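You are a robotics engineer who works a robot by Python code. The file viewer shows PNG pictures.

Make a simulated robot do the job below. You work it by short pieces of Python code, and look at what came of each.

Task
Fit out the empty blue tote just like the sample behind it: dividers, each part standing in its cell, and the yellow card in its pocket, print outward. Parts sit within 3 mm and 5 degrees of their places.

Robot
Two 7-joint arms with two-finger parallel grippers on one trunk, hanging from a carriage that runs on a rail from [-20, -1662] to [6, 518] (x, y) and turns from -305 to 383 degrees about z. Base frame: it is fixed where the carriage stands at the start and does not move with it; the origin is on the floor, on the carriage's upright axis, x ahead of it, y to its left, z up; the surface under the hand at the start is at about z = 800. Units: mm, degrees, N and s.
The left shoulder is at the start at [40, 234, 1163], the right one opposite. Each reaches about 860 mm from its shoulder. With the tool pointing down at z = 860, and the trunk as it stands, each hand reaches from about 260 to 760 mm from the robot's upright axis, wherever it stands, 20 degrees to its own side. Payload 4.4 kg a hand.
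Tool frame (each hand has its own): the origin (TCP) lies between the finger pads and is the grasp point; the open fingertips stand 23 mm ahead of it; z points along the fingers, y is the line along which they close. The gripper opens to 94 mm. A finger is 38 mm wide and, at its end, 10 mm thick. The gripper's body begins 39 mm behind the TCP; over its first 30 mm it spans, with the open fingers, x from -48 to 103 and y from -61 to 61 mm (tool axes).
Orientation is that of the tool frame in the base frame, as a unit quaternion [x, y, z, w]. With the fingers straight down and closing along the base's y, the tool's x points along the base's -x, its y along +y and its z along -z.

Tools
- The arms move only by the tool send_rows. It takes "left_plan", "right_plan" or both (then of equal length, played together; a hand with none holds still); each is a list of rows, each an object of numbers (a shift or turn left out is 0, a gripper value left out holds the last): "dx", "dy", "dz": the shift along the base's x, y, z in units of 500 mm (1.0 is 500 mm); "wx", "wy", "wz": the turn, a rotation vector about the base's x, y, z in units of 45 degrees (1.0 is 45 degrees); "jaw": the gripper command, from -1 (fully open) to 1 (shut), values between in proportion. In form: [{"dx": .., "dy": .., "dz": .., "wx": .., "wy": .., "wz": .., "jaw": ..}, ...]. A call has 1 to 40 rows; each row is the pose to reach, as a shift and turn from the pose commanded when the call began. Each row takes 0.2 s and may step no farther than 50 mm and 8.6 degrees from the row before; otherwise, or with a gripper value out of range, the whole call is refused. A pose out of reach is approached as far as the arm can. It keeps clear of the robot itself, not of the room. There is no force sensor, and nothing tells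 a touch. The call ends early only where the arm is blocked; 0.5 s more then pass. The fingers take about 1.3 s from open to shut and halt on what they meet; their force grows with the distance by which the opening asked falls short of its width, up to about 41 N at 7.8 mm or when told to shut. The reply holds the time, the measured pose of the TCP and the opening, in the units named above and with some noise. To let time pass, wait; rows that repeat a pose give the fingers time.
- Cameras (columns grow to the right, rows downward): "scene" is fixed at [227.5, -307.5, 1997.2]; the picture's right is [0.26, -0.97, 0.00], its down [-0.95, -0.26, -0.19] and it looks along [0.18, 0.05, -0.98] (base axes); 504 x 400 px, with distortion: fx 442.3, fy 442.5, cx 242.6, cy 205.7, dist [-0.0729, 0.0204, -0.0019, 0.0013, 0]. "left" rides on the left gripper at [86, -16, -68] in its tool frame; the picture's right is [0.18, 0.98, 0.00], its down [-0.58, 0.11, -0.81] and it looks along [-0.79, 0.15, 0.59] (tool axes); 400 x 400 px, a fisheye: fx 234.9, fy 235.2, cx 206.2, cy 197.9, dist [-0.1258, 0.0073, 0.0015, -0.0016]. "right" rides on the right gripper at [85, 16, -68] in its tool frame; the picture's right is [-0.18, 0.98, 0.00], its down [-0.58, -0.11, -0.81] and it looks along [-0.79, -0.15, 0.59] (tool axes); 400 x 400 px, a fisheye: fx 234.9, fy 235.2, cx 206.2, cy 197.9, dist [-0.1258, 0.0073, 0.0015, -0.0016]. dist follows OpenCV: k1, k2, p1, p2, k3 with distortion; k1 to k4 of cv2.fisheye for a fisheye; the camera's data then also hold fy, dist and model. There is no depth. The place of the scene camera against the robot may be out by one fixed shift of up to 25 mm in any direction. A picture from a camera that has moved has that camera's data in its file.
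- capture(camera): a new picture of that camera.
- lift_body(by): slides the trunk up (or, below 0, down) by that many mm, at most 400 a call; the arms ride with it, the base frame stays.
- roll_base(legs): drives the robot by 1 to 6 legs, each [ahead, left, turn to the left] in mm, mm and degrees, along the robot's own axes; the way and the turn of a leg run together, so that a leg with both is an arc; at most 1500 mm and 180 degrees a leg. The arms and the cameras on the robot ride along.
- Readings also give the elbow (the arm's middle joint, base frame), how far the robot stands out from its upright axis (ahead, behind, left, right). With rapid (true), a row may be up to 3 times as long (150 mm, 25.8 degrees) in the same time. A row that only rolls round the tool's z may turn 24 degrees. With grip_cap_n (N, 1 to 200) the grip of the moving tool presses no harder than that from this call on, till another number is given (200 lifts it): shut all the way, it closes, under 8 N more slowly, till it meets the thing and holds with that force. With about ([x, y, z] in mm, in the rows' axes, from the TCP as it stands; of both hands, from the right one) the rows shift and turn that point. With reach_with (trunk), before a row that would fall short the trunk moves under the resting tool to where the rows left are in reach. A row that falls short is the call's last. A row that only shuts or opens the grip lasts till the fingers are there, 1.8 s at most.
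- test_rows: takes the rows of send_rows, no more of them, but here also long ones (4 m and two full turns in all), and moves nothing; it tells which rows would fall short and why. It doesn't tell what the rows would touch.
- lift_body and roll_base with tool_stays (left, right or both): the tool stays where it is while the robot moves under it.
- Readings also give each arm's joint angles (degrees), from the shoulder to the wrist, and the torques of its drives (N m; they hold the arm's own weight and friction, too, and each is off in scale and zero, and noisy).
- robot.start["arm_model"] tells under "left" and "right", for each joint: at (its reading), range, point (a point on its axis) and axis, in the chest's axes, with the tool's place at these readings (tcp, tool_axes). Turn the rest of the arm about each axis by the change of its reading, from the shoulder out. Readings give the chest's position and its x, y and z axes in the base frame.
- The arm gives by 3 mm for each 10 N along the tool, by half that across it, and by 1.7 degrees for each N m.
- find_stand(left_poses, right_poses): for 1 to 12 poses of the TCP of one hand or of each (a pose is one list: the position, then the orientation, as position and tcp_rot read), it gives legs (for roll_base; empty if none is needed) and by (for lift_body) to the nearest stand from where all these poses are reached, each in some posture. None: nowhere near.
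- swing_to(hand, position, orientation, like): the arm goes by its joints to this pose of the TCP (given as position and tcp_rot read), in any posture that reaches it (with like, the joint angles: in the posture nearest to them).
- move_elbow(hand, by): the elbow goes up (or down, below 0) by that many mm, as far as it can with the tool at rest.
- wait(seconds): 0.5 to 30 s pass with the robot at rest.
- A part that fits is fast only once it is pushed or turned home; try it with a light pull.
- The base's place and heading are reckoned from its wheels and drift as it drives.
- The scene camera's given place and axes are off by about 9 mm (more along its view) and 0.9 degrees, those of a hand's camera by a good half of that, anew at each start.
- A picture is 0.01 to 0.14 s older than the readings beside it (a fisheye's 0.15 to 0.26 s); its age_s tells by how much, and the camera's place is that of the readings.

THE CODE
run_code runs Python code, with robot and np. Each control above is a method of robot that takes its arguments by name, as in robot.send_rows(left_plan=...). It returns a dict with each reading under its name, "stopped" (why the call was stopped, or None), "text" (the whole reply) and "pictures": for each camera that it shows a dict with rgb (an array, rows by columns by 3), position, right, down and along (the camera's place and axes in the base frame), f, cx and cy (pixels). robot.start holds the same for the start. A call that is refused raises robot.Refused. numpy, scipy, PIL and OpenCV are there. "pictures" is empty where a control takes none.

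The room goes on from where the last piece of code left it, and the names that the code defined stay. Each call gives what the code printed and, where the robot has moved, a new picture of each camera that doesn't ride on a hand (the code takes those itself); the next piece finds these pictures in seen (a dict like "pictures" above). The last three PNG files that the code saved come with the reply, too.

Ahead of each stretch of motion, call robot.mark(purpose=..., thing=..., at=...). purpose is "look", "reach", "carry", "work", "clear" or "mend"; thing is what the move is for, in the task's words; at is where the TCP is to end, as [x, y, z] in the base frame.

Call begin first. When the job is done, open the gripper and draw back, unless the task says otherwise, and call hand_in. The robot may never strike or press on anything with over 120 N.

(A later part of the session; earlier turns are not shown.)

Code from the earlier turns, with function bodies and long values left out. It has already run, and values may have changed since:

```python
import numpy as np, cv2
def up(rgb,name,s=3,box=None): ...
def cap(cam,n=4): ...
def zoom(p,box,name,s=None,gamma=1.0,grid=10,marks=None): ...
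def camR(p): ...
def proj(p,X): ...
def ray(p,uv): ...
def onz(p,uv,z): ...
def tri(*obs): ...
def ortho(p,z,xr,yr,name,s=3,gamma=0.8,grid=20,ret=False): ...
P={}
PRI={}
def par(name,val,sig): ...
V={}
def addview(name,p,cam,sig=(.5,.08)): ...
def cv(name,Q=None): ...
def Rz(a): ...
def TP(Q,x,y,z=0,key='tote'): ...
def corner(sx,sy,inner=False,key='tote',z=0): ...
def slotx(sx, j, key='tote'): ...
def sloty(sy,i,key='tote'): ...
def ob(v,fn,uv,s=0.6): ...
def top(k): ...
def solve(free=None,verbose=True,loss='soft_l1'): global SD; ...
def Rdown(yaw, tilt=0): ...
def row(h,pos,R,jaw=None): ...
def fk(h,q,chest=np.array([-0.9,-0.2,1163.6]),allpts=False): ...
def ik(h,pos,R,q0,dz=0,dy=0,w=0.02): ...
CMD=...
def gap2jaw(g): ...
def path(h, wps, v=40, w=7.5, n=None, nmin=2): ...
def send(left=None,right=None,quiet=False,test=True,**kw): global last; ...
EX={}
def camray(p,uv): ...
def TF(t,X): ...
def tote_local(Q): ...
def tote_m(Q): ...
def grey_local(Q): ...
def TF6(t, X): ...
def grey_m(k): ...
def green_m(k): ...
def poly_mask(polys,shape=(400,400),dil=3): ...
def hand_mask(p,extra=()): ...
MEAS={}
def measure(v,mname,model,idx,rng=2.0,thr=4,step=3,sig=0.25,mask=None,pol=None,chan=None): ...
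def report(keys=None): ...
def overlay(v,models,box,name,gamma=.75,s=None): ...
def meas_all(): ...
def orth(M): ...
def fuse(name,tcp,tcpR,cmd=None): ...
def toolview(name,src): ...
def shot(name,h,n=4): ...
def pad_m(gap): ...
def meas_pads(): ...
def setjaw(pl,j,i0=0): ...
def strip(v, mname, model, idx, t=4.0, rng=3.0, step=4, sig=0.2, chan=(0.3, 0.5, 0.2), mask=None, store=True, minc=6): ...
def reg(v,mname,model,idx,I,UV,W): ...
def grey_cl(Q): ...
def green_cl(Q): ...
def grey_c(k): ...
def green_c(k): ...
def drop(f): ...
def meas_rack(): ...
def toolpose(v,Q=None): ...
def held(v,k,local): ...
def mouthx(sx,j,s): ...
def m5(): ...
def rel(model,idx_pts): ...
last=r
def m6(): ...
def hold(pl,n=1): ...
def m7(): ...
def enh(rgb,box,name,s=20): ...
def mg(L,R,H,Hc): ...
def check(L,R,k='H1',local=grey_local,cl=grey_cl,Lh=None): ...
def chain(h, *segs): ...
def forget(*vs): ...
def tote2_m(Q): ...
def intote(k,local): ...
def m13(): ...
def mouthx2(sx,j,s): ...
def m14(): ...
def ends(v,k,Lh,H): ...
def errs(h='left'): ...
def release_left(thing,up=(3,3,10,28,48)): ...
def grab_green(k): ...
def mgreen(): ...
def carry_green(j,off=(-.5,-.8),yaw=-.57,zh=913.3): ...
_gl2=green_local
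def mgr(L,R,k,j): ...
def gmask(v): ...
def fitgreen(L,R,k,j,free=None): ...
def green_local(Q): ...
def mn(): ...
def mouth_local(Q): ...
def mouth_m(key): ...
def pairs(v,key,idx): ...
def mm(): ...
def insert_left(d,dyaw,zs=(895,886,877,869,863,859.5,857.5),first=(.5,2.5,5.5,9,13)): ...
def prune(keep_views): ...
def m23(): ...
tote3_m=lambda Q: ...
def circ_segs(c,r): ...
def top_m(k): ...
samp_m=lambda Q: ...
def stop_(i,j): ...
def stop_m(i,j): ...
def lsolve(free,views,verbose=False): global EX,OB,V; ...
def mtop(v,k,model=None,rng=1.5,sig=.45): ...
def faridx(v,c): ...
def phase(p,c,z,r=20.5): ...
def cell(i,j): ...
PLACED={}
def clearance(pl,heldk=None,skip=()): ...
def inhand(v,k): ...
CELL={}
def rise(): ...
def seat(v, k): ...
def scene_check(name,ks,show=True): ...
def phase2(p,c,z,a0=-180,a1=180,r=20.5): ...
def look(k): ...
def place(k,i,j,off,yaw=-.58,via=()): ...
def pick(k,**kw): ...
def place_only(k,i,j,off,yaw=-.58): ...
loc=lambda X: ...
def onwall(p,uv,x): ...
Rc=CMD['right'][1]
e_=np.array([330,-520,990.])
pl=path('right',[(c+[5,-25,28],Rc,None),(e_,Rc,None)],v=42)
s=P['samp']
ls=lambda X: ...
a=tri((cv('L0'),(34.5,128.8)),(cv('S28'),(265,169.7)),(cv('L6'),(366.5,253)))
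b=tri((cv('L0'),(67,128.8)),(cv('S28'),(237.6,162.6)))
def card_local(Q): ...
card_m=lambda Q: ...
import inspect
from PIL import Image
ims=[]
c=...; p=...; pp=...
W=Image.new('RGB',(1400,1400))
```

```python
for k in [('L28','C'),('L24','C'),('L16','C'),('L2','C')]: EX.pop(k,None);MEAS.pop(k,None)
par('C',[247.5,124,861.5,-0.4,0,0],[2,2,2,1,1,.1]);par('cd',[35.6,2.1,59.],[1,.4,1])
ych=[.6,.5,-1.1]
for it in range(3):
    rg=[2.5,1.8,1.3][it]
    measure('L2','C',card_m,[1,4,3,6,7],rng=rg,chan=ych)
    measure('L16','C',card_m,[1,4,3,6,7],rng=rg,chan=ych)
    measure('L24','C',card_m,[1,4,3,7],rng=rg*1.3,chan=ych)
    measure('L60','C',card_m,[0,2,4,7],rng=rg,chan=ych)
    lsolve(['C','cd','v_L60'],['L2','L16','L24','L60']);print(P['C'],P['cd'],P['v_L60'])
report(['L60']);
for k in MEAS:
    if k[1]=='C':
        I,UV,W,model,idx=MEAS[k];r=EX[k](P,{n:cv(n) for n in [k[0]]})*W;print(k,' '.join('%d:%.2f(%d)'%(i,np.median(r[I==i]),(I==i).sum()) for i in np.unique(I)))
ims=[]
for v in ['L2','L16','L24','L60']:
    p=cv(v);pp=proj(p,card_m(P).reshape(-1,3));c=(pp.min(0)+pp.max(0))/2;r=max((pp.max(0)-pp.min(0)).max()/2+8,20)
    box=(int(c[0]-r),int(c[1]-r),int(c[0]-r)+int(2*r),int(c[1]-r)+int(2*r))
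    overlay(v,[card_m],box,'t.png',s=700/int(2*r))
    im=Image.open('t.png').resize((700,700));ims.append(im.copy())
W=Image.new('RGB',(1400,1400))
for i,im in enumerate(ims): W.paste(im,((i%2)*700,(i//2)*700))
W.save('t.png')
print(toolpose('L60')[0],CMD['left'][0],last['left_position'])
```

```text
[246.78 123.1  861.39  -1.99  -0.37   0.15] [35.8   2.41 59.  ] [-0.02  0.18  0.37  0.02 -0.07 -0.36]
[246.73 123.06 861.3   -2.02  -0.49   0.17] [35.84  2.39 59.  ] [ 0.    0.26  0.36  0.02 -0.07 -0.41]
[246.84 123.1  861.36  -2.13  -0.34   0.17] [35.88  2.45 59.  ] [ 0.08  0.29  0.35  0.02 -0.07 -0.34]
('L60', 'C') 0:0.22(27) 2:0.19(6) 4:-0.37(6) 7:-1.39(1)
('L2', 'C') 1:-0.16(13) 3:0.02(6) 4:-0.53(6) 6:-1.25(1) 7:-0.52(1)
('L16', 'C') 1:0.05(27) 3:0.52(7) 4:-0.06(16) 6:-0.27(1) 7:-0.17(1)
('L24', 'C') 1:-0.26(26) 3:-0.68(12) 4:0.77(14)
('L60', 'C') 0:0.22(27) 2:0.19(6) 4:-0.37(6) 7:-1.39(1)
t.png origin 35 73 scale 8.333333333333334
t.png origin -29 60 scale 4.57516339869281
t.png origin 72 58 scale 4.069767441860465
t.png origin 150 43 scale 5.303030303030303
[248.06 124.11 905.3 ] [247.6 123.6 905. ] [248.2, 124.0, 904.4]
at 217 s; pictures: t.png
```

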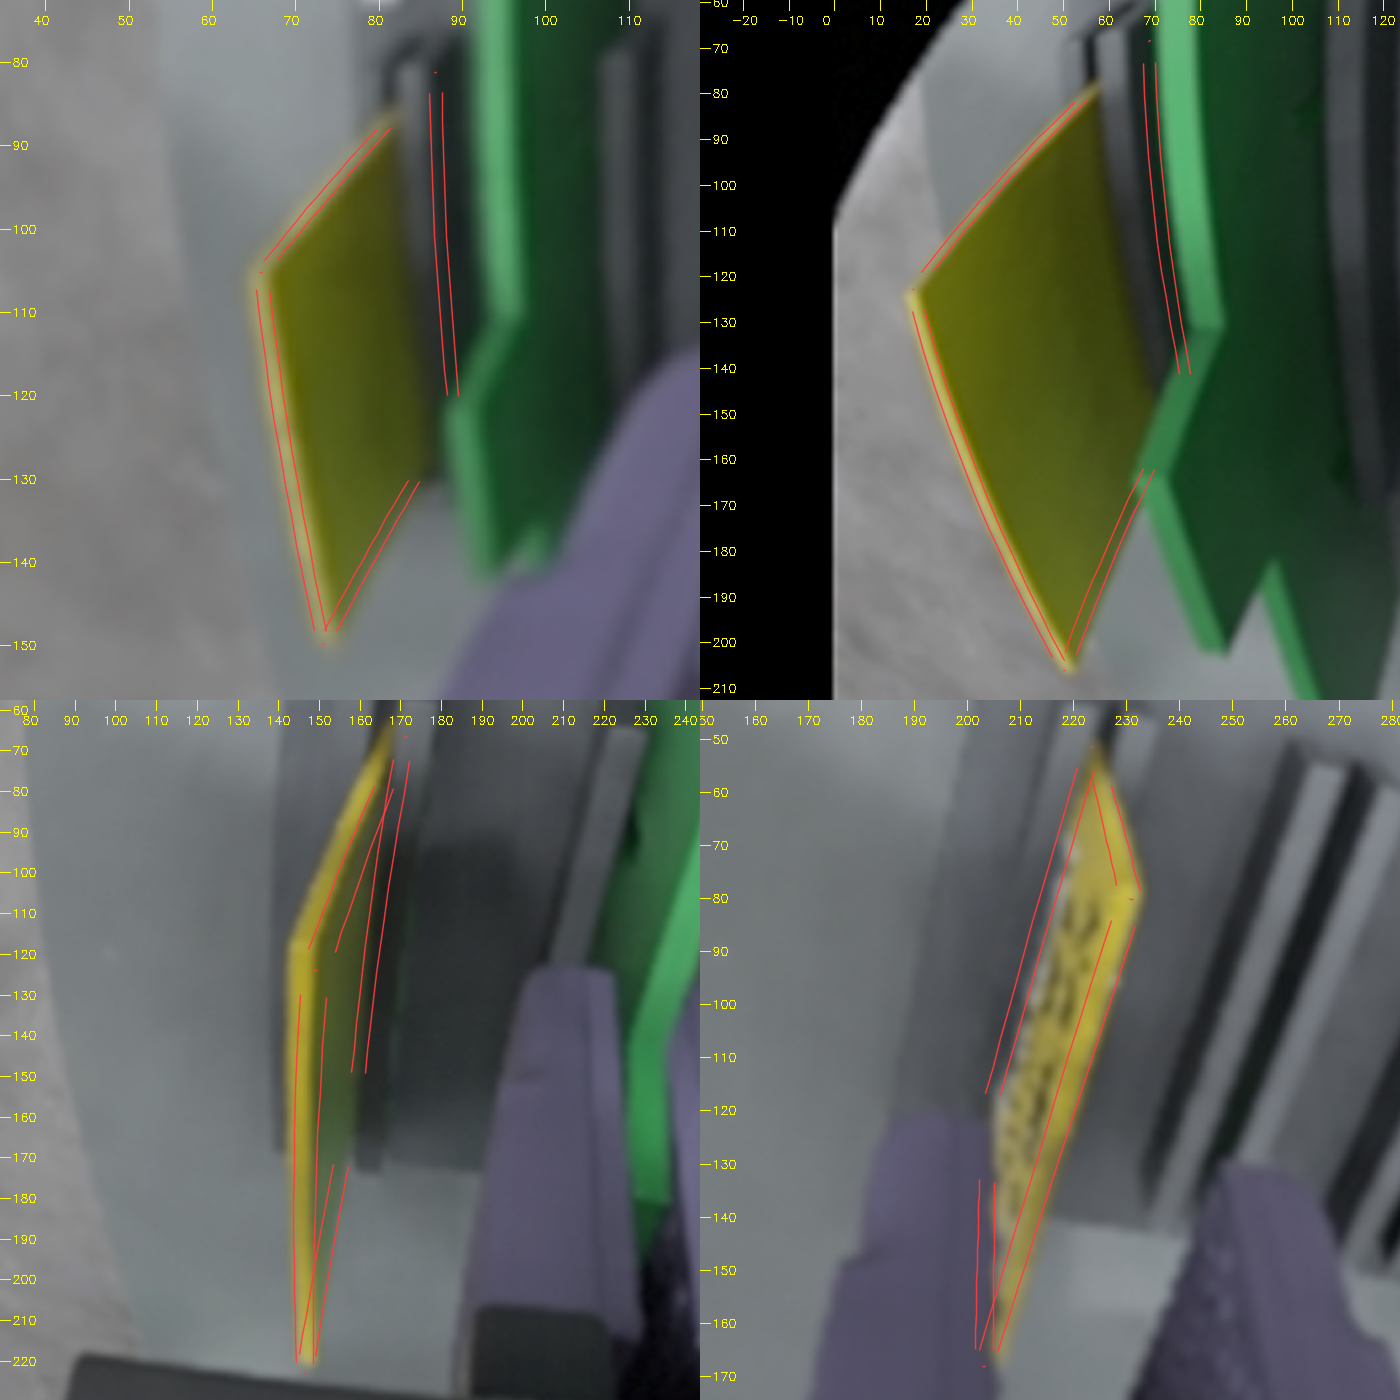

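```python
Rc=Rdown(-90.6)
g=np.array([246.9,123.2,869.3])
robot.mark(purpose='reach',thing='yellow card',at=g.tolist())
pl=path('left',[(g,Rc,gap2jaw(14))],v=16)
pl=pl+[(g,Rc,1.0)]
print(len(pl))
r=send(left=pl)
shot('L61','left',6)
p=cv('L61')
zoom(p,(130,30,330,260),'L61.png',gamma=.8)
print(toolpose('L61')[0])
```

```text
5
left cmd [246.9 123.2 869.3] err [-1.2 -0.1  0.4] [-0.08 -0.08  0.28] gap 0.9 q [53.0, 53.0, -118.2, 119.7, 33.8, -58.8, -0.6] tq [11.41, 4.22, 4.84, 4.21, -0.26, 0.07, -0.03] t 218.8
L61.png origin 130 30 scale 5
[246.59 122.71 869.29]
at 219 s; pictures: scene, L61.png
```

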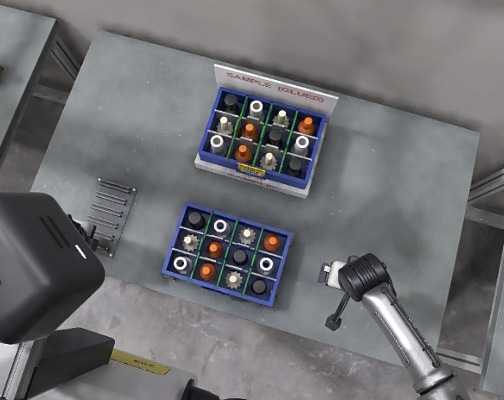

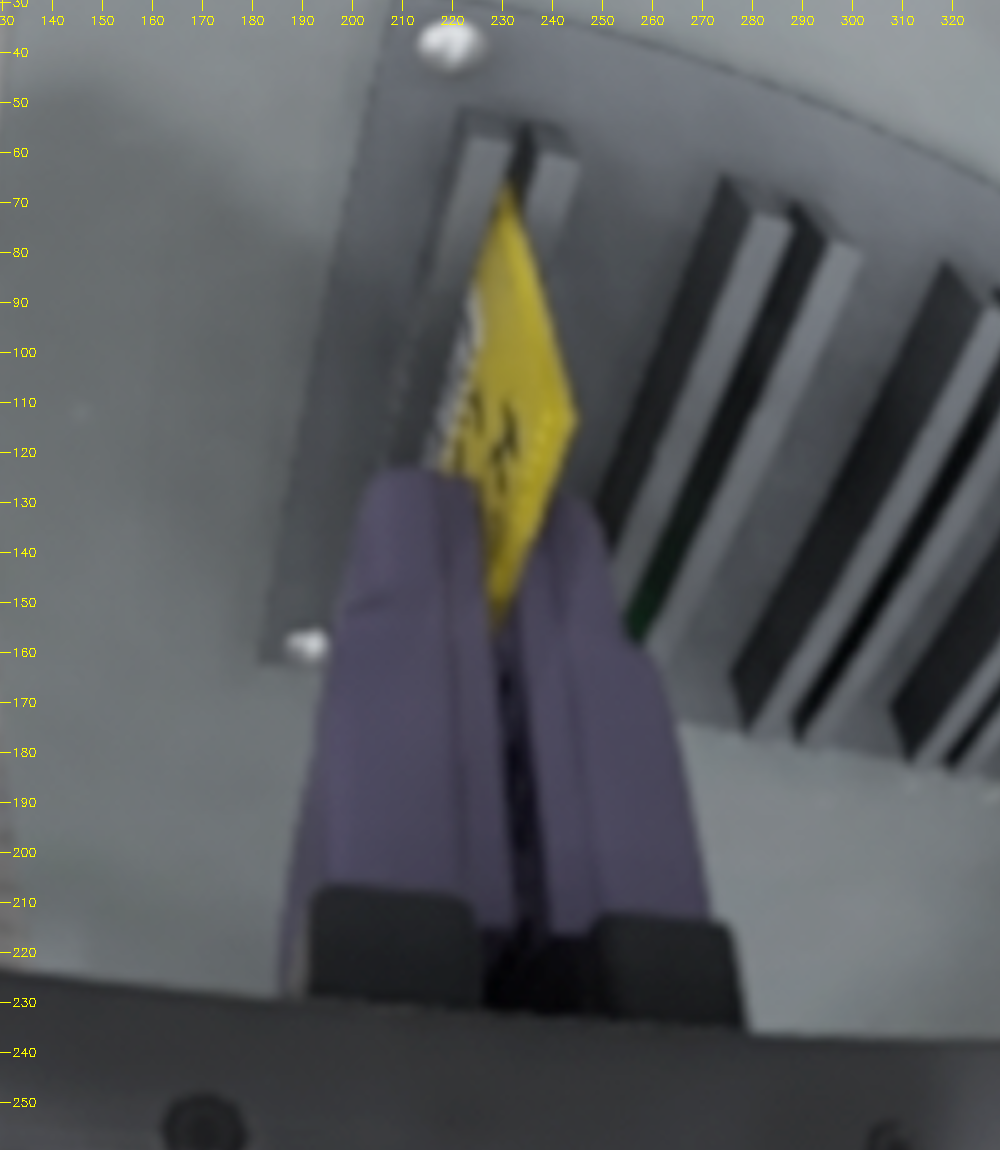

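```python
t2=P['tote2']
Rp=Rdown(-90.55)
hv=TF(t2,[-101.5,0,0]);hv=np.array([hv[0]-0.5,hv[1]-0.3,917.0]);print(hv)
robot.mark(purpose='carry',thing='yellow card',at=[float(hv[0]+1.2),float(hv[1]),883.])
g=CMD['left'][0].copy()
pl=chain('left',lambda:[(g+[0,0,8],Rc,1.0),(g+[0,0,22],Rc,1.0),(g+[0,0,40],Rc,1.0)],
   lambda:path('left',[(np.array([240,95,935.]),Rp,None),(np.array([223,-60,942.]),Rp,None),(np.array([221,-200,936.]),Rp,None),(hv+[-2.5,2,5],Rp,None)],v=42),
   lambda:[(hv+[-.6,0,1],Rp,1.0),(hv,Rp,1.0),(hv,Rp,1.0)])
for q in pl: print(q[0].round(1))
t=robot.test_rows(left_plan=[row('left',*e) for e in pl]);print(t['text'])
```

```text
[ 226.06 -234.61  917.  ]
[246.9 123.2 877.3]
[246.9 123.2 891.3]
[246.9 123.2 909.3]
[243.1 109.5 925.8]
[237.3  79.2 936.7]
[231.2  36.8 939.8]
[226.1  -9.1 941.4]
[223.2 -54.8 942. ]
[222.1 -99.3 941.6]
[ 221.4 -144.   940. ]
[ 221.  -187.6  937.1]
[ 222.1 -218.7  929.6]
[ 223.6 -232.6  922. ]
[ 225.5 -234.6  918. ]
[ 226.1 -234.6  917. ]
[ 226.1 -234.6  917. ]
every row is in reach
at 219 s; pictures: scene
```

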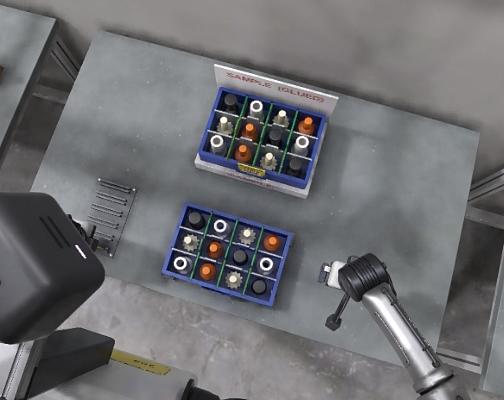

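```python
r=send(left=pl)
shot('L62','left',6)
p=cv('L62')
Image.fromarray(p['rgb'].astype(np.uint8)).resize((1000,1000),Image.BICUBIC).save('L62f.png')
zoom(p,(170,30,290,170),'L62.png',gamma=.7)
print(toolpose('L62')[0],loc(toolpose('L62')[0]))
```

```text
left cmd [ 226.06 -234.61  917.  ] err [-0.76 -0.59  0.6 ] [-0.08 -0.08  0.23] gap 0.9 q [47.5, 0.4, -105.9, 101.4, 45.1, -86.0, 18.4] tq [12.07, -7.03, 7.56, 4.02, -0.18, 0.0, -0.09] t 222.2
L62.png origin 170 30 scale 8
Traceback (most recent call last):
  File "code80", line 6, in <module>
    print(toolpose('L62')[0],loc(toolpose('L62')[0]))
                             ~~~^^^^^^^^^^^^^^^^^^^^
  File "code72", line 8, in <lambda>
    t=P['tote2'];loc=lambda X:(X-t[:3])@Rz(t[3]);p=cv('R50')
                                 ~^^^^
KeyError: slice(None, 3, None)
at 222 s; pictures: scene, L62f.png, L62.png
```

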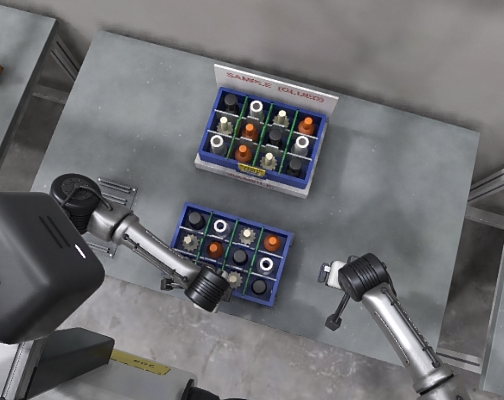

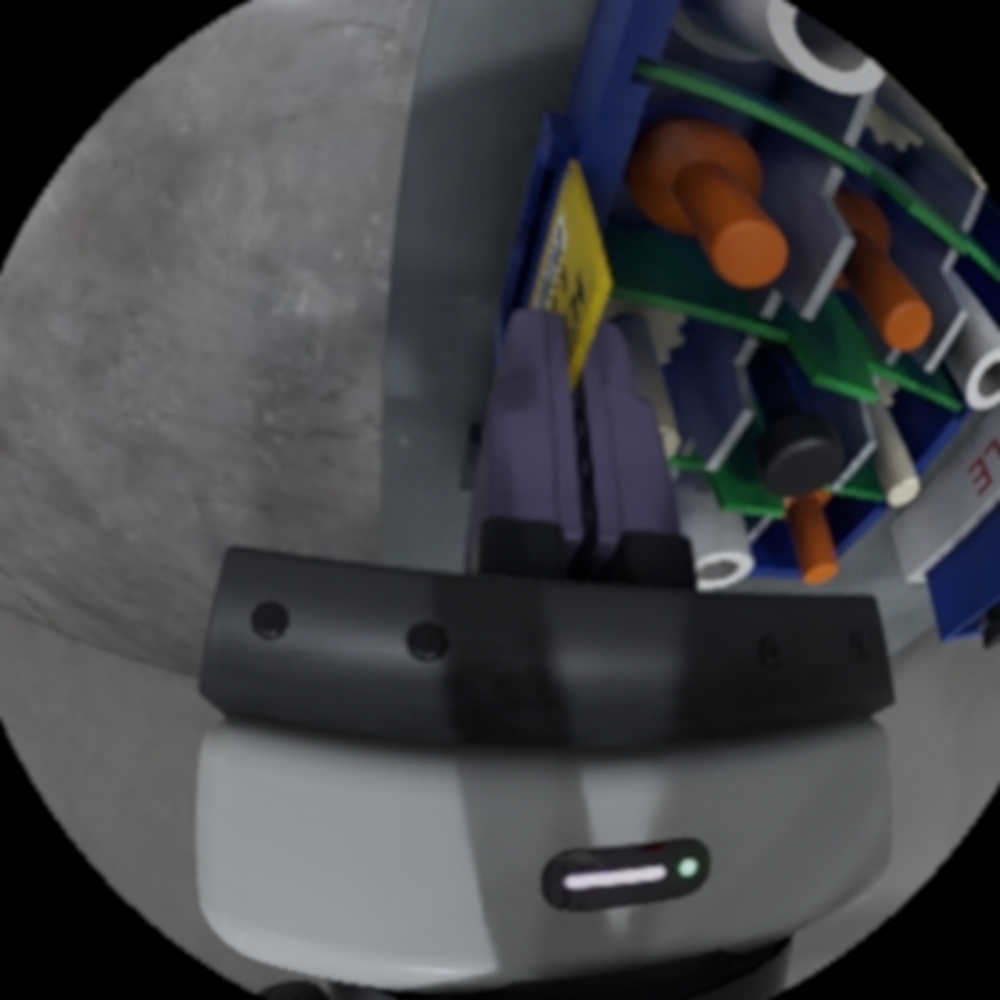

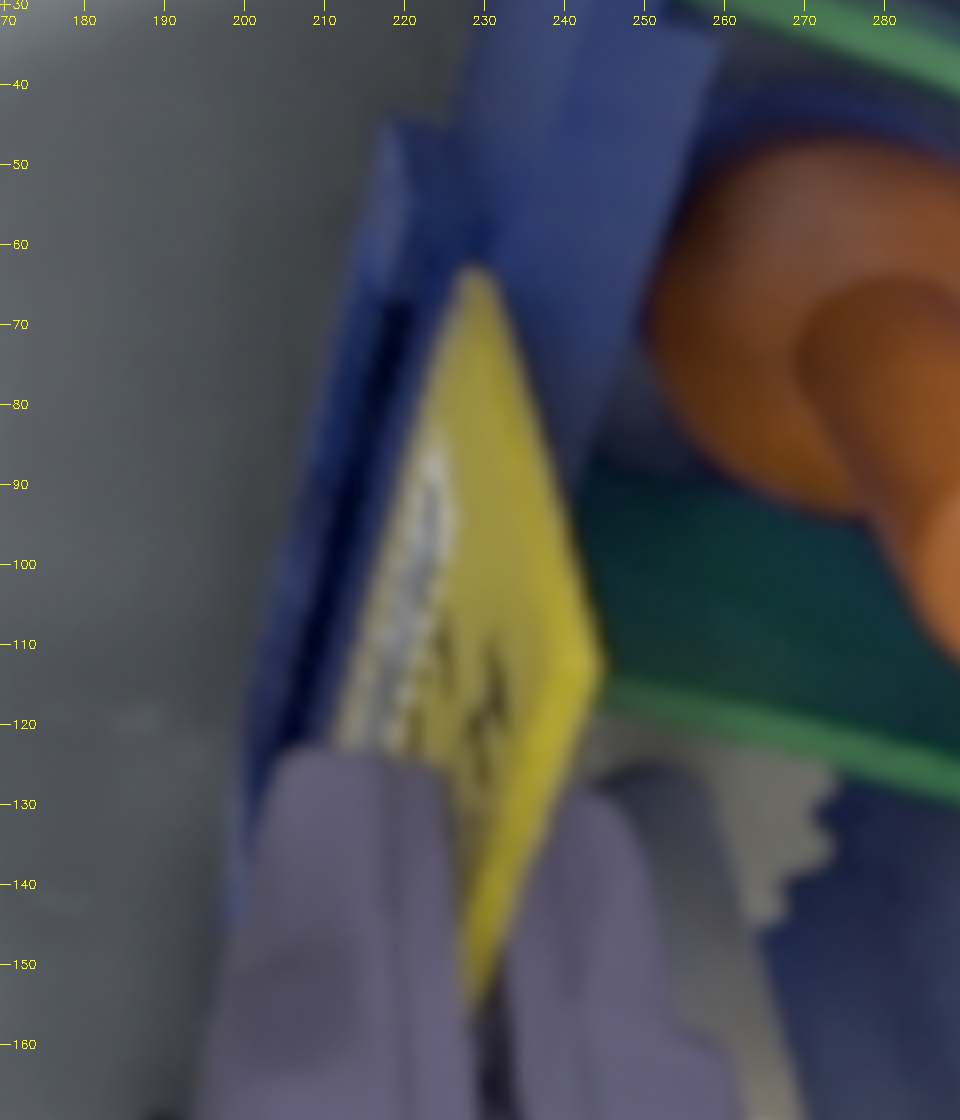

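```python
def loc(X):
    tt=P['tote2'];return (np.array(X)-tt[:3])@Rz(tt[3])
def onwall(p,uv,x):
    tt=P['tote2'];o=loc(p['position']);r=ray(p,uv)@Rz(tt[3]);return o+r*(x-o[0])/r[0]
print(toolpose('L62')[0],loc(toolpose('L62')[0]))
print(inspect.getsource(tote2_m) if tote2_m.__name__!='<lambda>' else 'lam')
for k in P:
    if not k.startswith('v_') and np.size(P[k])<14: print(k,P[k])
def pocket_local(Q):
    xw,xl,xo,yi,yo,zt=Q['pk']
    S=[[[xw,yo,zt],[xo,yo,zt]],[[xw,yi,zt],[xl,yi,zt]],[[xo,yo,zt],[xo,yi-5,zt]],[[xl,yi,zt],[xl,yi-5,zt]],
       [[xw,-yo,zt],[xo,-yo,zt]],[[xw,-yi,zt],[xl,-yi,zt]],[[xo,-yo,zt],[xo,-yi+5,zt]],[[xl,-yi,zt],[xl,-yi+5,zt]],
       [[xw,yi,zt],[xw,yi,-38]],[[xl,yi,zt],[xl,yi,-38]],[[xw,-yi,-38],[xw,yi,-38]],[[xl,-yi,-38],[xl,yi,-38]]]
    return np.array(S,float)
par('pk',[-98.5,-102.5,-105.5,37.3,40.3,-9.8],[.3,1,1,1,1,1])
pocket_m=lambda Q:TF(Q['tote2'],pocket_local(Q))
par('hc',[0.3,0,-7.9,0,0,0],[1,2,2,.3,.5,.5])
P['cd']=np.array([35.7,2.0,59.])
hcm=held('L62','hc',card_local)
overlay('L62',[tote2_m,pocket_m,hcm],(190,20,270,130),'L62o.png',gamma=.55)
zoom(cv('L62'),(190,20,270,130),'L62.png',gamma=.55)
```

```text
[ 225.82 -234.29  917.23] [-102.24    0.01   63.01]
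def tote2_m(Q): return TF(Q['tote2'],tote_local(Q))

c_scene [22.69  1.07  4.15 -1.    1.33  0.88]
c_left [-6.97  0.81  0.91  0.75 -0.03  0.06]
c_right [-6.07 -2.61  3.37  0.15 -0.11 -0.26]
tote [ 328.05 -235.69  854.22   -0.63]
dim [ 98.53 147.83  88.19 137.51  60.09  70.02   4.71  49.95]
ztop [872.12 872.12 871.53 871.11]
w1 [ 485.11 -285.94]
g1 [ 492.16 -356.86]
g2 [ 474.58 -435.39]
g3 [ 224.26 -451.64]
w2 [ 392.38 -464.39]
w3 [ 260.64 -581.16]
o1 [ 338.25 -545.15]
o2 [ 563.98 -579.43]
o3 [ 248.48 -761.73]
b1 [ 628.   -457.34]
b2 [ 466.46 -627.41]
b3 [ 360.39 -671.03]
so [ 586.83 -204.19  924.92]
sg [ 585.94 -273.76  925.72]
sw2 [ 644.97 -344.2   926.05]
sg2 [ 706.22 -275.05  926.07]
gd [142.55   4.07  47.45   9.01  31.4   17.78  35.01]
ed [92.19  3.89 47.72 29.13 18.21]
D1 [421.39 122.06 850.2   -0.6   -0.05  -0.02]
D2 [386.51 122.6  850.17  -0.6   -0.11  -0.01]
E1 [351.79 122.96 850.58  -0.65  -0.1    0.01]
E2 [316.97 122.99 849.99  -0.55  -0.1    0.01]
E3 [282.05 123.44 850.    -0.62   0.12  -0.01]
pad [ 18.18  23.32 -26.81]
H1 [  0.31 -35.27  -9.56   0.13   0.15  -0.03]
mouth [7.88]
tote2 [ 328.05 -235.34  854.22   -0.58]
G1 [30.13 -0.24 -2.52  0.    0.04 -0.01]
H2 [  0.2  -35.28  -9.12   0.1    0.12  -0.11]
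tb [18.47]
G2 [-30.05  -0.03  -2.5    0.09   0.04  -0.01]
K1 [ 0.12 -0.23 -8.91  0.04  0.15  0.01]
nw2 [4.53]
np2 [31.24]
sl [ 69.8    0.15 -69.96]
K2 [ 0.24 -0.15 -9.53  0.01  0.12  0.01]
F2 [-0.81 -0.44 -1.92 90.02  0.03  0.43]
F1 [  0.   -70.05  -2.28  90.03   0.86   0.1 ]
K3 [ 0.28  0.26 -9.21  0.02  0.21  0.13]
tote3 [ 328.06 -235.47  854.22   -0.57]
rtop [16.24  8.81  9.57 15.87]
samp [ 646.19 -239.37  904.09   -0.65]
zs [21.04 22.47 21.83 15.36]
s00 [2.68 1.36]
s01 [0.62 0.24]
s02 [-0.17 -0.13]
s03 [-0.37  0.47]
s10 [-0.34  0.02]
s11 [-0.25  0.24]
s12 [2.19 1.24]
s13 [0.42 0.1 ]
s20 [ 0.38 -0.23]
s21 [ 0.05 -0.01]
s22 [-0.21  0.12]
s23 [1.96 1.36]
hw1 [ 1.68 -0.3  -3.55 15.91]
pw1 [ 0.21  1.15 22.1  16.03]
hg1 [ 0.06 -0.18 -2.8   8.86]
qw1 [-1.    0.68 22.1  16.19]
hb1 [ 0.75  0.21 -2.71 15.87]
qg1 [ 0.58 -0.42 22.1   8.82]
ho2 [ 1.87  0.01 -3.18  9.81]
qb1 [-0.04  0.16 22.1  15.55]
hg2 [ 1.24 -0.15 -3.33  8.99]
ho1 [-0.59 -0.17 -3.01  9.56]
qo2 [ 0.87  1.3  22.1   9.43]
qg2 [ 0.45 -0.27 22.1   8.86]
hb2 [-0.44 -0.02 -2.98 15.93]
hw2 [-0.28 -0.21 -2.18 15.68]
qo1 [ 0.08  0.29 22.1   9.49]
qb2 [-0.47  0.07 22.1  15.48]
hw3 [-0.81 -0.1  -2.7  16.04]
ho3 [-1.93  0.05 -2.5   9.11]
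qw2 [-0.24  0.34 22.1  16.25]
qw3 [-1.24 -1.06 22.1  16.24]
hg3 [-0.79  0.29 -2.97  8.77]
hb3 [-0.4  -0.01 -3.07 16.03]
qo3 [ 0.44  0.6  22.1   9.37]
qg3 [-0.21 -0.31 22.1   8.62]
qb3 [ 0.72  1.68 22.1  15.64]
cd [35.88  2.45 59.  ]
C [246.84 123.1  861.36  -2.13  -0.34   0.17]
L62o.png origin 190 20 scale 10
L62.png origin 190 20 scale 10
at 222 s; pictures: L62o.png, L62.png
```

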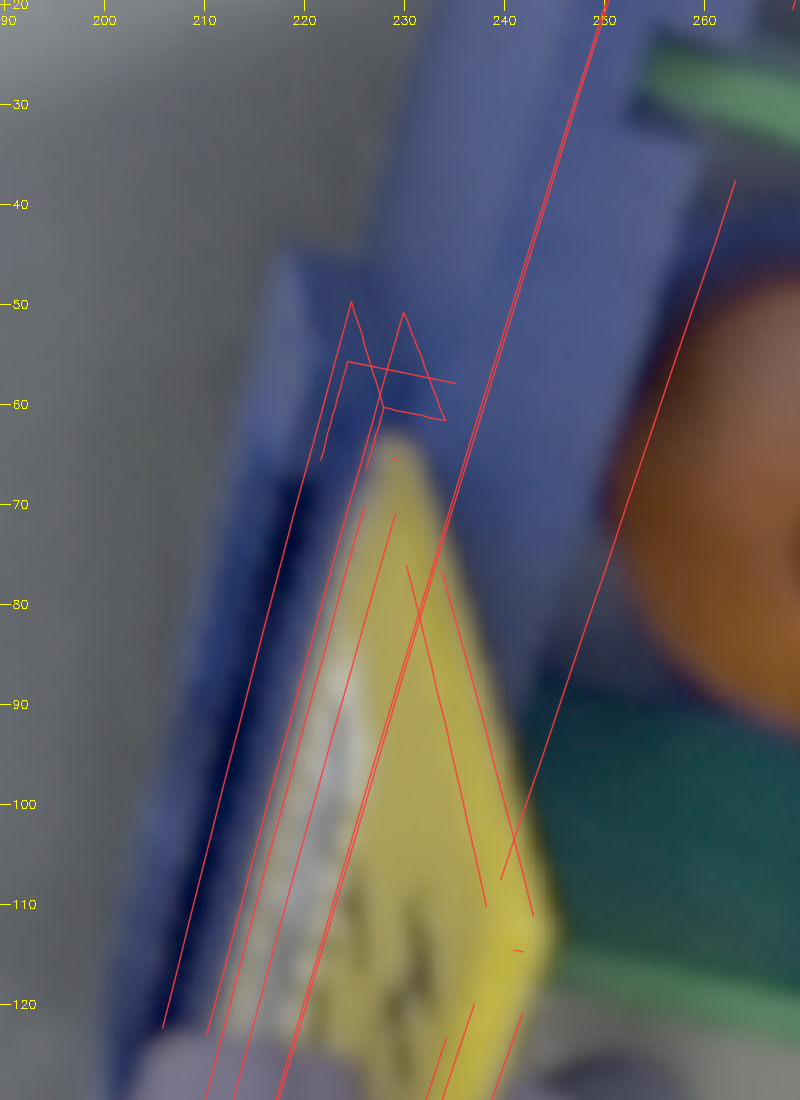

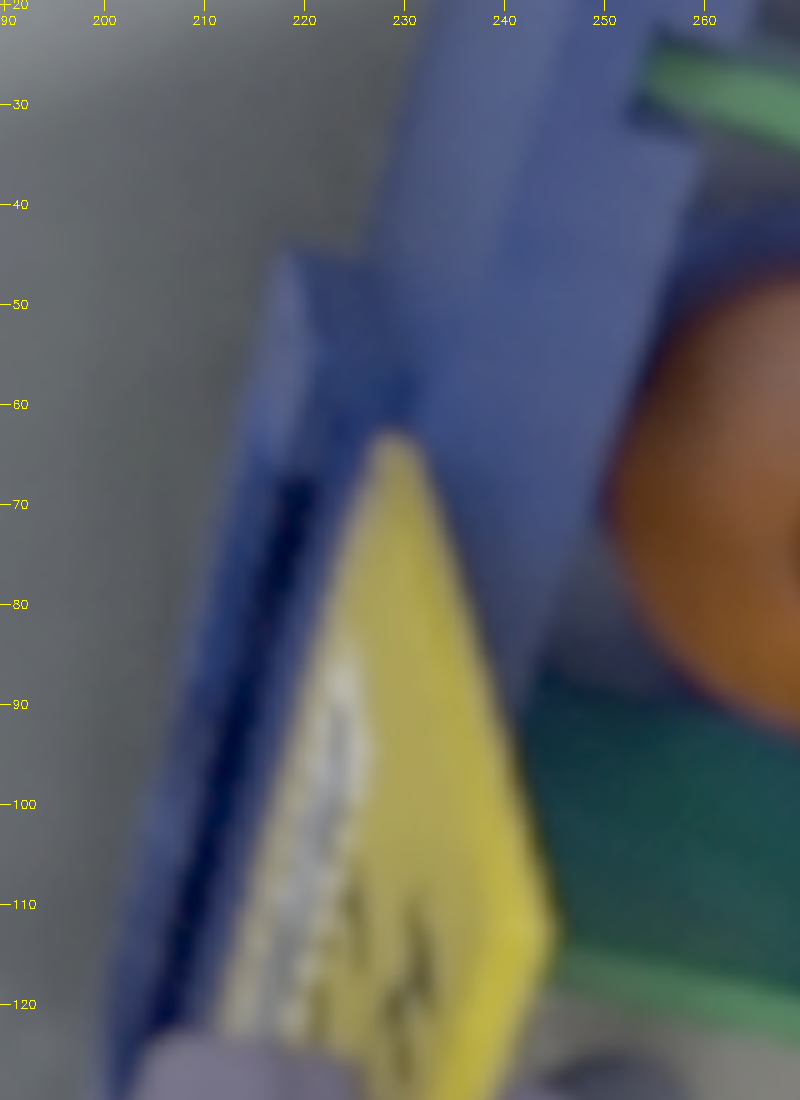

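```python
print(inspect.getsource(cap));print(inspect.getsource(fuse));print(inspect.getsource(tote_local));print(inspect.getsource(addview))
r=robot.capture(camera='left');print(r['text'][:600]);print({k:v for k,v in r['pictures']['left'].items() if k!='rgb'})
last.update({k:r[k] for k in r if k.startswith('left_')})
shot('L63','left',6)
print(np.abs(V['L63']['rgb'].astype(float)-V['L62']['rgb']).mean())
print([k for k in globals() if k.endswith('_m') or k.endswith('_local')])
overlay('L63',[tote2_m,pocket_m],(170,0,400,250),'L63o.png',gamma=.6)
```

```text
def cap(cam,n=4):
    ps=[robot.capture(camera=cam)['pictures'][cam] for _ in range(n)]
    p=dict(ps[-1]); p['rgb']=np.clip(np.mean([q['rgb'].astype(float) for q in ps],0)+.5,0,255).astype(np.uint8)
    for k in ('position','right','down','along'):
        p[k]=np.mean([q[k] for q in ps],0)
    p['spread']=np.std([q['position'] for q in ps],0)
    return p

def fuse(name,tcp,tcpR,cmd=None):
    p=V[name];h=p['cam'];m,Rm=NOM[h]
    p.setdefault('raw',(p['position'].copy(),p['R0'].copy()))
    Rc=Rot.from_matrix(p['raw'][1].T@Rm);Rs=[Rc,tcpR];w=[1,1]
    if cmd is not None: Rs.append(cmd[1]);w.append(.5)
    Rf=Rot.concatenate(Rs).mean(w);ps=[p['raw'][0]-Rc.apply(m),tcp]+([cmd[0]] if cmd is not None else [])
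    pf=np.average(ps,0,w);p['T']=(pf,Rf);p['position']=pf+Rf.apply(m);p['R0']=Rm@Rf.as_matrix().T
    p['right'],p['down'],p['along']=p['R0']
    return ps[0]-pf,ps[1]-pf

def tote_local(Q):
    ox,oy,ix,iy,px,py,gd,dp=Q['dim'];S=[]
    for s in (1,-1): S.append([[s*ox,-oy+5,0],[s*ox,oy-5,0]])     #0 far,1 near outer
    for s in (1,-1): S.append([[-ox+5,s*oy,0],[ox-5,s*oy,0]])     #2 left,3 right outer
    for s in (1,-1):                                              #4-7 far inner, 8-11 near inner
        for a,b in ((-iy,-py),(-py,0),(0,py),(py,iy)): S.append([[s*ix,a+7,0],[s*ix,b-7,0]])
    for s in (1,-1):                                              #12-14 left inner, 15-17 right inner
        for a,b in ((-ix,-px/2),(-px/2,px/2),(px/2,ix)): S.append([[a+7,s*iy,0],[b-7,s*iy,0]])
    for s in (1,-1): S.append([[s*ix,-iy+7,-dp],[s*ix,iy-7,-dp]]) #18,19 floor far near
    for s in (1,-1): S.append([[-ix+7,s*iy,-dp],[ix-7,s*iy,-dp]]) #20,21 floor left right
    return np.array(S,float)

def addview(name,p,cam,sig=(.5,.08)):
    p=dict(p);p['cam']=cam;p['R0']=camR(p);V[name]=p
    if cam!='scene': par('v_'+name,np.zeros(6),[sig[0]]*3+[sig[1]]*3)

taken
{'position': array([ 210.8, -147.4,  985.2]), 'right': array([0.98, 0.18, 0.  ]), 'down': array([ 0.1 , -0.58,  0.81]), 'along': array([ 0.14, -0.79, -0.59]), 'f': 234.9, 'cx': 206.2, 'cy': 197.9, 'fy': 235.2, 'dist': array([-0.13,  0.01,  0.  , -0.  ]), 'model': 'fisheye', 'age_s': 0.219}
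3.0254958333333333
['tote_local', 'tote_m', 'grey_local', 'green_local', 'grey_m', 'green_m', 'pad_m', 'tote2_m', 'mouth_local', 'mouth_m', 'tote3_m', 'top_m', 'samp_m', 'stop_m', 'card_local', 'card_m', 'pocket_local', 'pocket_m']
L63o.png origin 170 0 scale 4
at 222 s; pictures: L63o.png
```

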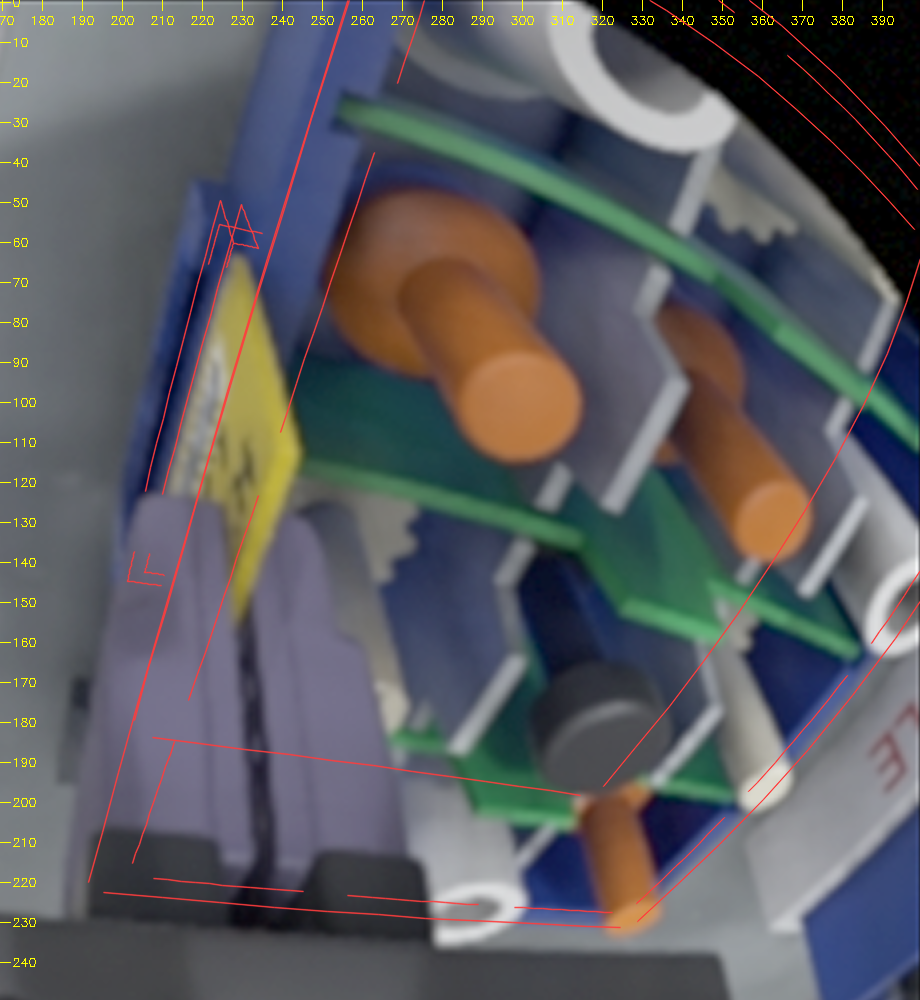

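```python
print(P['v_L62'],P['v_L63'],V['L63']['spread'],V['L62']['tcp'],np.degrees((V['L62']['tcpR']*CMD['left'][1].inv()).as_rotvec()),np.degrees((V['L63']['T'][1]*CMD['left'][1].inv()).as_rotvec()),V['L63']['T'][0],V['L63']['raw'][0],V['L63']['position'],cv('L63')['position'])
for v in [k for k in V if k.startswith('L')]:
    print(v,V[v]['cmd'][0] if 'cmd' in V[v] else None,P['v_'+v])
```

```text
[0. 0. 0. 0. 0. 0.] [0. 0. 0. 0. 0. 0.] [0. 0. 0.] [ 225.3 -235.2  917.6] [-0.08 -0.08  0.23] [-0.1  -0.07  0.13] [ 225.82 -234.29  917.23] [ 210.8 -147.4  985.2] [ 210.37 -148.56  985.56] [ 203.72 -150.98  985.67]
L0 None [-0.93 -0.98 -0.13 -0.03  0.05 -0.06]
L1 [ 449.   -12.2 1085.5] [-0.78 -0.65  0.1  -0.05  0.08 -0.15]
L2 [405. 200. 985.] [-0.75  0.01 -0.17 -0.19  0.17  0.16]
L3 [422.83 157.46 903.  ] [-0.01  0.12  0.62 -0.2  -0.14  0.08]
L4 [422.26 158.03 859.  ] [-0.07  0.02  0.   -0.02  0.03  0.03]
L5 [ 358.74 -202.1   917.54] [ 0.24  2.43  4.53  0.03  0.12 -0.02]
L6 [ 358.74 -202.1   917.54] [-0.02  0.75 -0.15  0.02 -0.05  0.01]
L12 [ 357.99 -201.5   857.04] [-0.98  0.58  0.93  0.06 -0.11 -0.04]
L13 [387.18 158.55 859.  ] [-0.12 -0.24  0.29  0.    0.03  0.06]
L14 [ 297.13 -201.08  914.  ] [ 0.97  0.76 -0.23  0.02 -0.07 -0.08]
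L15 [ 296.98 -200.08  858.  ] [ 0. -0. -0. -0. -0. -0.]
L16 [352.01 123.4  859.  ] [-0.02 -0.03 -0.57  0.06 -0.02 -0.03]
L17 [ 326.76 -306.42  913.3 ] [-0.38 -0.04  0.62  0.01 -0.05 -0.01]
L18 [ 326.46 -305.27  857.5 ] [0. 0. 0. 0. 0. 0.]
L19 [317.07 123.4  859.  ] [0. 0. 0. 0. 0. 0.]
L20 [ 327.2  -235.29  913.3 ] [ 0.01 -0.09 -0.62  0.05 -0.1  -0.04]
L21 [ 328.1  -235.39  900.3 ] [ 0.02 -0.45  2.22 -0.12  0.16 -0.08]
L22 [ 327.9  -234.89  858.  ] [0. 0. 0. 0. 0. 0.]
L23 [ 327.9  -234.89  860.  ] [-0.53 -0.34 -0.16 -0.08 -0.29 -0.  ]
L24 [282.15 123.4  859.  ] [-0.11  1.21 -0.37  0.06 -0.01 -0.03]
L25 [ 328.27 -165.12  913.3 ] [ 0.59 -1.85  1.15  0.19  0.03  0.03]
L26 [ 328.27 -164.12  900.8 ] [-1.09 -1.38  2.6   0.04  0.07  0.01]
L27 [ 328.47 -164.82  858.  ] [0. 0. 0. 0. 0. 0.]
L28 [247.6 123.6 905. ] [-1.73 -4.32 -2.46  0.04  0.04 -0.02]
L60 [247.6 123.6 905. ] [ 0.08  0.29  0.35  0.02 -0.07 -0.34]
L61 [246.9 123.2 869.3] [0. 0. 0. 0. 0. 0.]
L62 [ 226.06 -234.61  917.  ] [0. 0. 0. 0. 0. 0.]
L63 [ 226.06 -234.61  917.  ] [0. 0. 0. 0. 0. 0.]
at 222 s; pictures: none, as the robot has not moved
```

```python
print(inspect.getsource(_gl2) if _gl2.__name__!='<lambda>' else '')
def Gm(x): return lambda Q:TF(Q['tote2'],TF6(np.array([x,-0.1,-2.5,0,0,0]),grey_local(Q)))
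def Fm(y): return lambda Q:TF(Q['tote2'],TF6(np.array([0,y,-2.3,90,0,0]),green_local(Q)))
ms=[tote2_m,Gm(30.05),Gm(-30.05),Fm(70),Fm(0),Fm(-70)]
def tops(m): return lambda Q:np.array([s for s in m(Q) if min(s[0][2],s[1][2])>848])
overlay('L63',[tops(m) for m in ms],(200,0,400,240),'L63o.png',gamma=.6)
```

```text
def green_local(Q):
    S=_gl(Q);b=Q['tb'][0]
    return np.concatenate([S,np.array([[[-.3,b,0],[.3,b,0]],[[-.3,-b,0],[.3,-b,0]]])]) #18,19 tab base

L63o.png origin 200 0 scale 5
at 222 s; pictures: L63o.png
```

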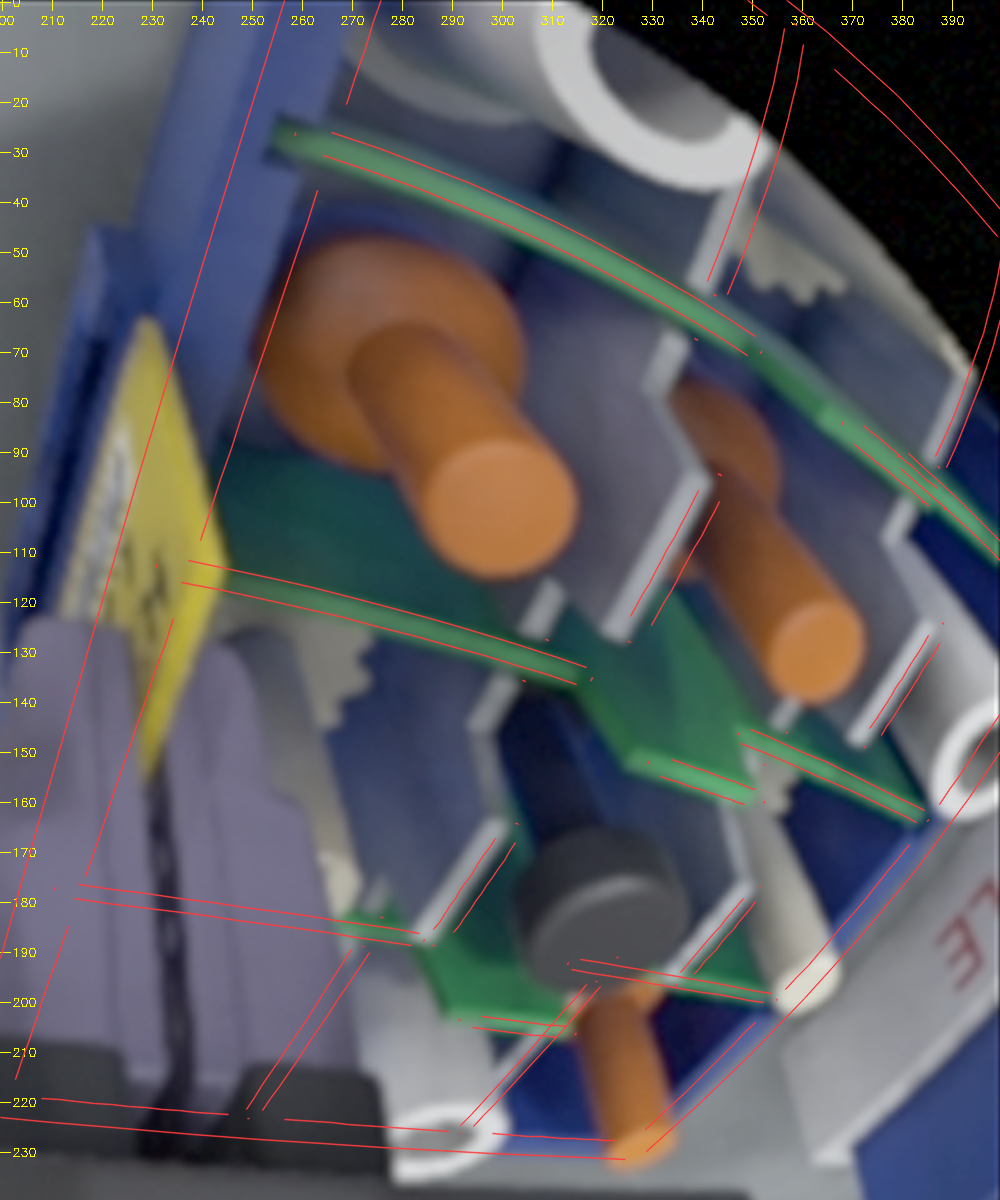

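```python
r=robot.wait(seconds=0.5);last=r
print(errs('left'),r['clock'])
shot('L64','left',8)
print(toolpose('L64')[0])
overlay('L64',[tops(m) for m in ms]+[pocket_m],(200,0,400,240),'L64o.png',gamma=.6)
```

```text
(array([-0.96, -0.59,  0.7 ]), array([-0.08, -0.08,  0.23])) 222.7
[ 225.65 -234.3   917.32]
L64o.png origin 200 0 scale 5
at 223 s; pictures: scene, L64o.png
```

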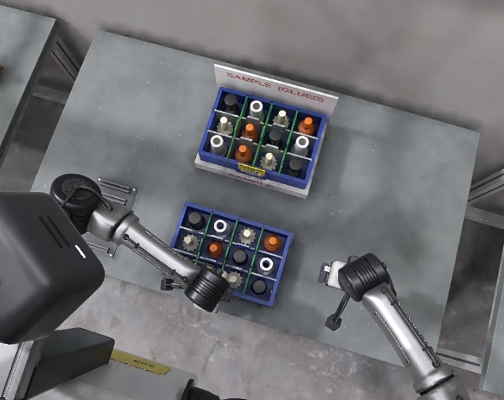

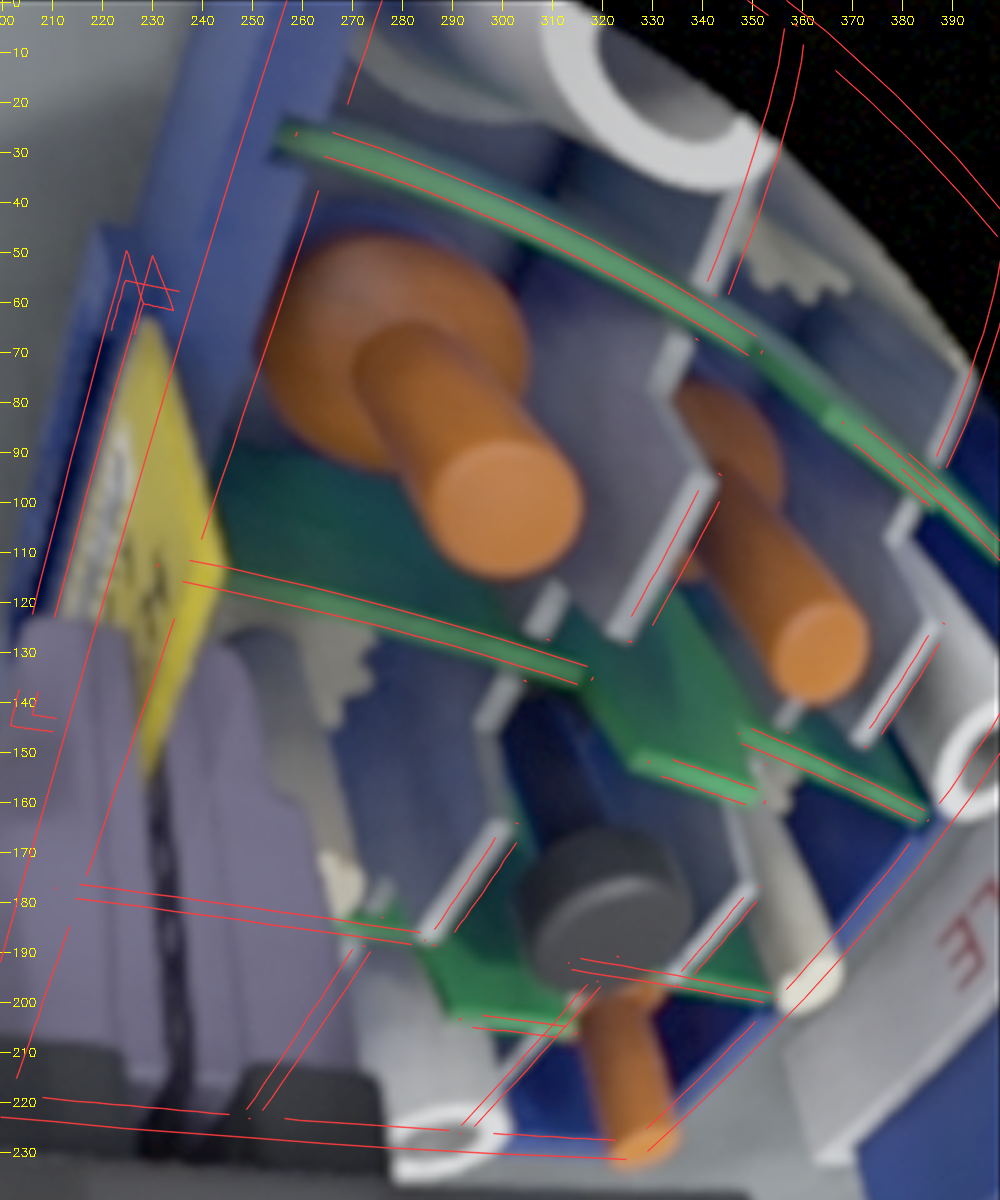

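```python
v='L64'
par('v_'+v,np.zeros(6),[2,1.5,1,.15,.15,.15]);P['v_'+v][0]=1.6
p=cv(v)
m=np.zeros((400,400),np.uint8)
cv2.fillPoly(m,[np.array([[224,58],[236,58],[249,110],[247,122],[256,126],[275,170],[278,210],[280,234],[400,234],[400,400],[0,400],[0,230],[185,225],[200,120],[210,118]])],1)
for c,rr in (((300,100),18),((363,130),13),((320,182),19),((361,195),10),((325,225),10),((400,150),17),((289,227),15),((335,10),32)): cv2.circle(m,c,rr,1,-1)
yy,xx=np.mgrid[:400,:400];m[np.hypot(xx-206,yy-198)>222]=1
V[v]['mask']=m.astype(bool)
for rg in (2,1.4,1.2):
    measure(v,'tote',tote2_m,[1,10,11,17,3,4,5],rng=rg,thr=1.5)
    for nm,mm in (('Ga',ms[1]),('Gb',ms[2])): measure(v,nm,mm,[0,2,4,5,6,7],rng=rg,thr=5)
    for nm,mm in (('Fa',ms[3]),('Fb',ms[4])): measure(v,nm,mm,[0,1,2,3,4,5],rng=rg,thr=5)
    lsolve(['v_'+v],[v]);print(P['v_'+v])
report([v])
print(toolpose(v)[0],loc(toolpose(v)[0]),np.degrees((toolpose(v)[1]*CMD['left'][1].inv()).as_rotvec()))
hcm=held(v,'hc',card_local)
overlay(v,[tops(m) for m in ms],(200,0,400,240),'L64o.png',gamma=.6)
overlay(v,[tote2_m,pocket_m,hcm],(190,20,270,130),'L64p.png',gamma=.55)
```

```text
[ 1.81  0.5   0.44 -0.01 -0.01 -0.03]
[ 1.78  0.5   0.52  0.    0.   -0.  ]
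[ 1.79  0.5   0.53  0.    0.   -0.  ]
('L64', 'tote') 1:0.47(13) 3:-0.07(6) 4:-0.06(7) 5:0.16(7) 10:0.17(17) 11:0.03(6) 17:-0.03(4)
('L64', 'Ga') 0:0.66(4) 2:-0.35(5) 4:0.55(7) 5:-0.46(6) 6:-0.40(7) 7:0.65(4)
('L64', 'Gb') 0:0.11(6) 2:-0.51(4) 4:0.18(9) 5:-0.16(7) 6:-0.46(9) 7:0.62(7)
('L64', 'Fa') 0:0.40(31) 1:-0.97(8) 2:-0.23(31) 3:0.53(7) 4:1.11(6) 5:-0.16(6)
('L64', 'Fb') 0:-0.12(23) 1:-0.48(12) 2:-0.64(20) 3:0.36(11) 4:0.38(6) 5:-0.26(5)
[ 227.43 -233.8   917.84] [-100.64    0.52   63.62] [-0.1  -0.06  0.12]
L64o.png origin 200 0 scale 5
L64p.png origin 190 20 scale 10
at 223 s; pictures: L64o.png, L64p.png
```

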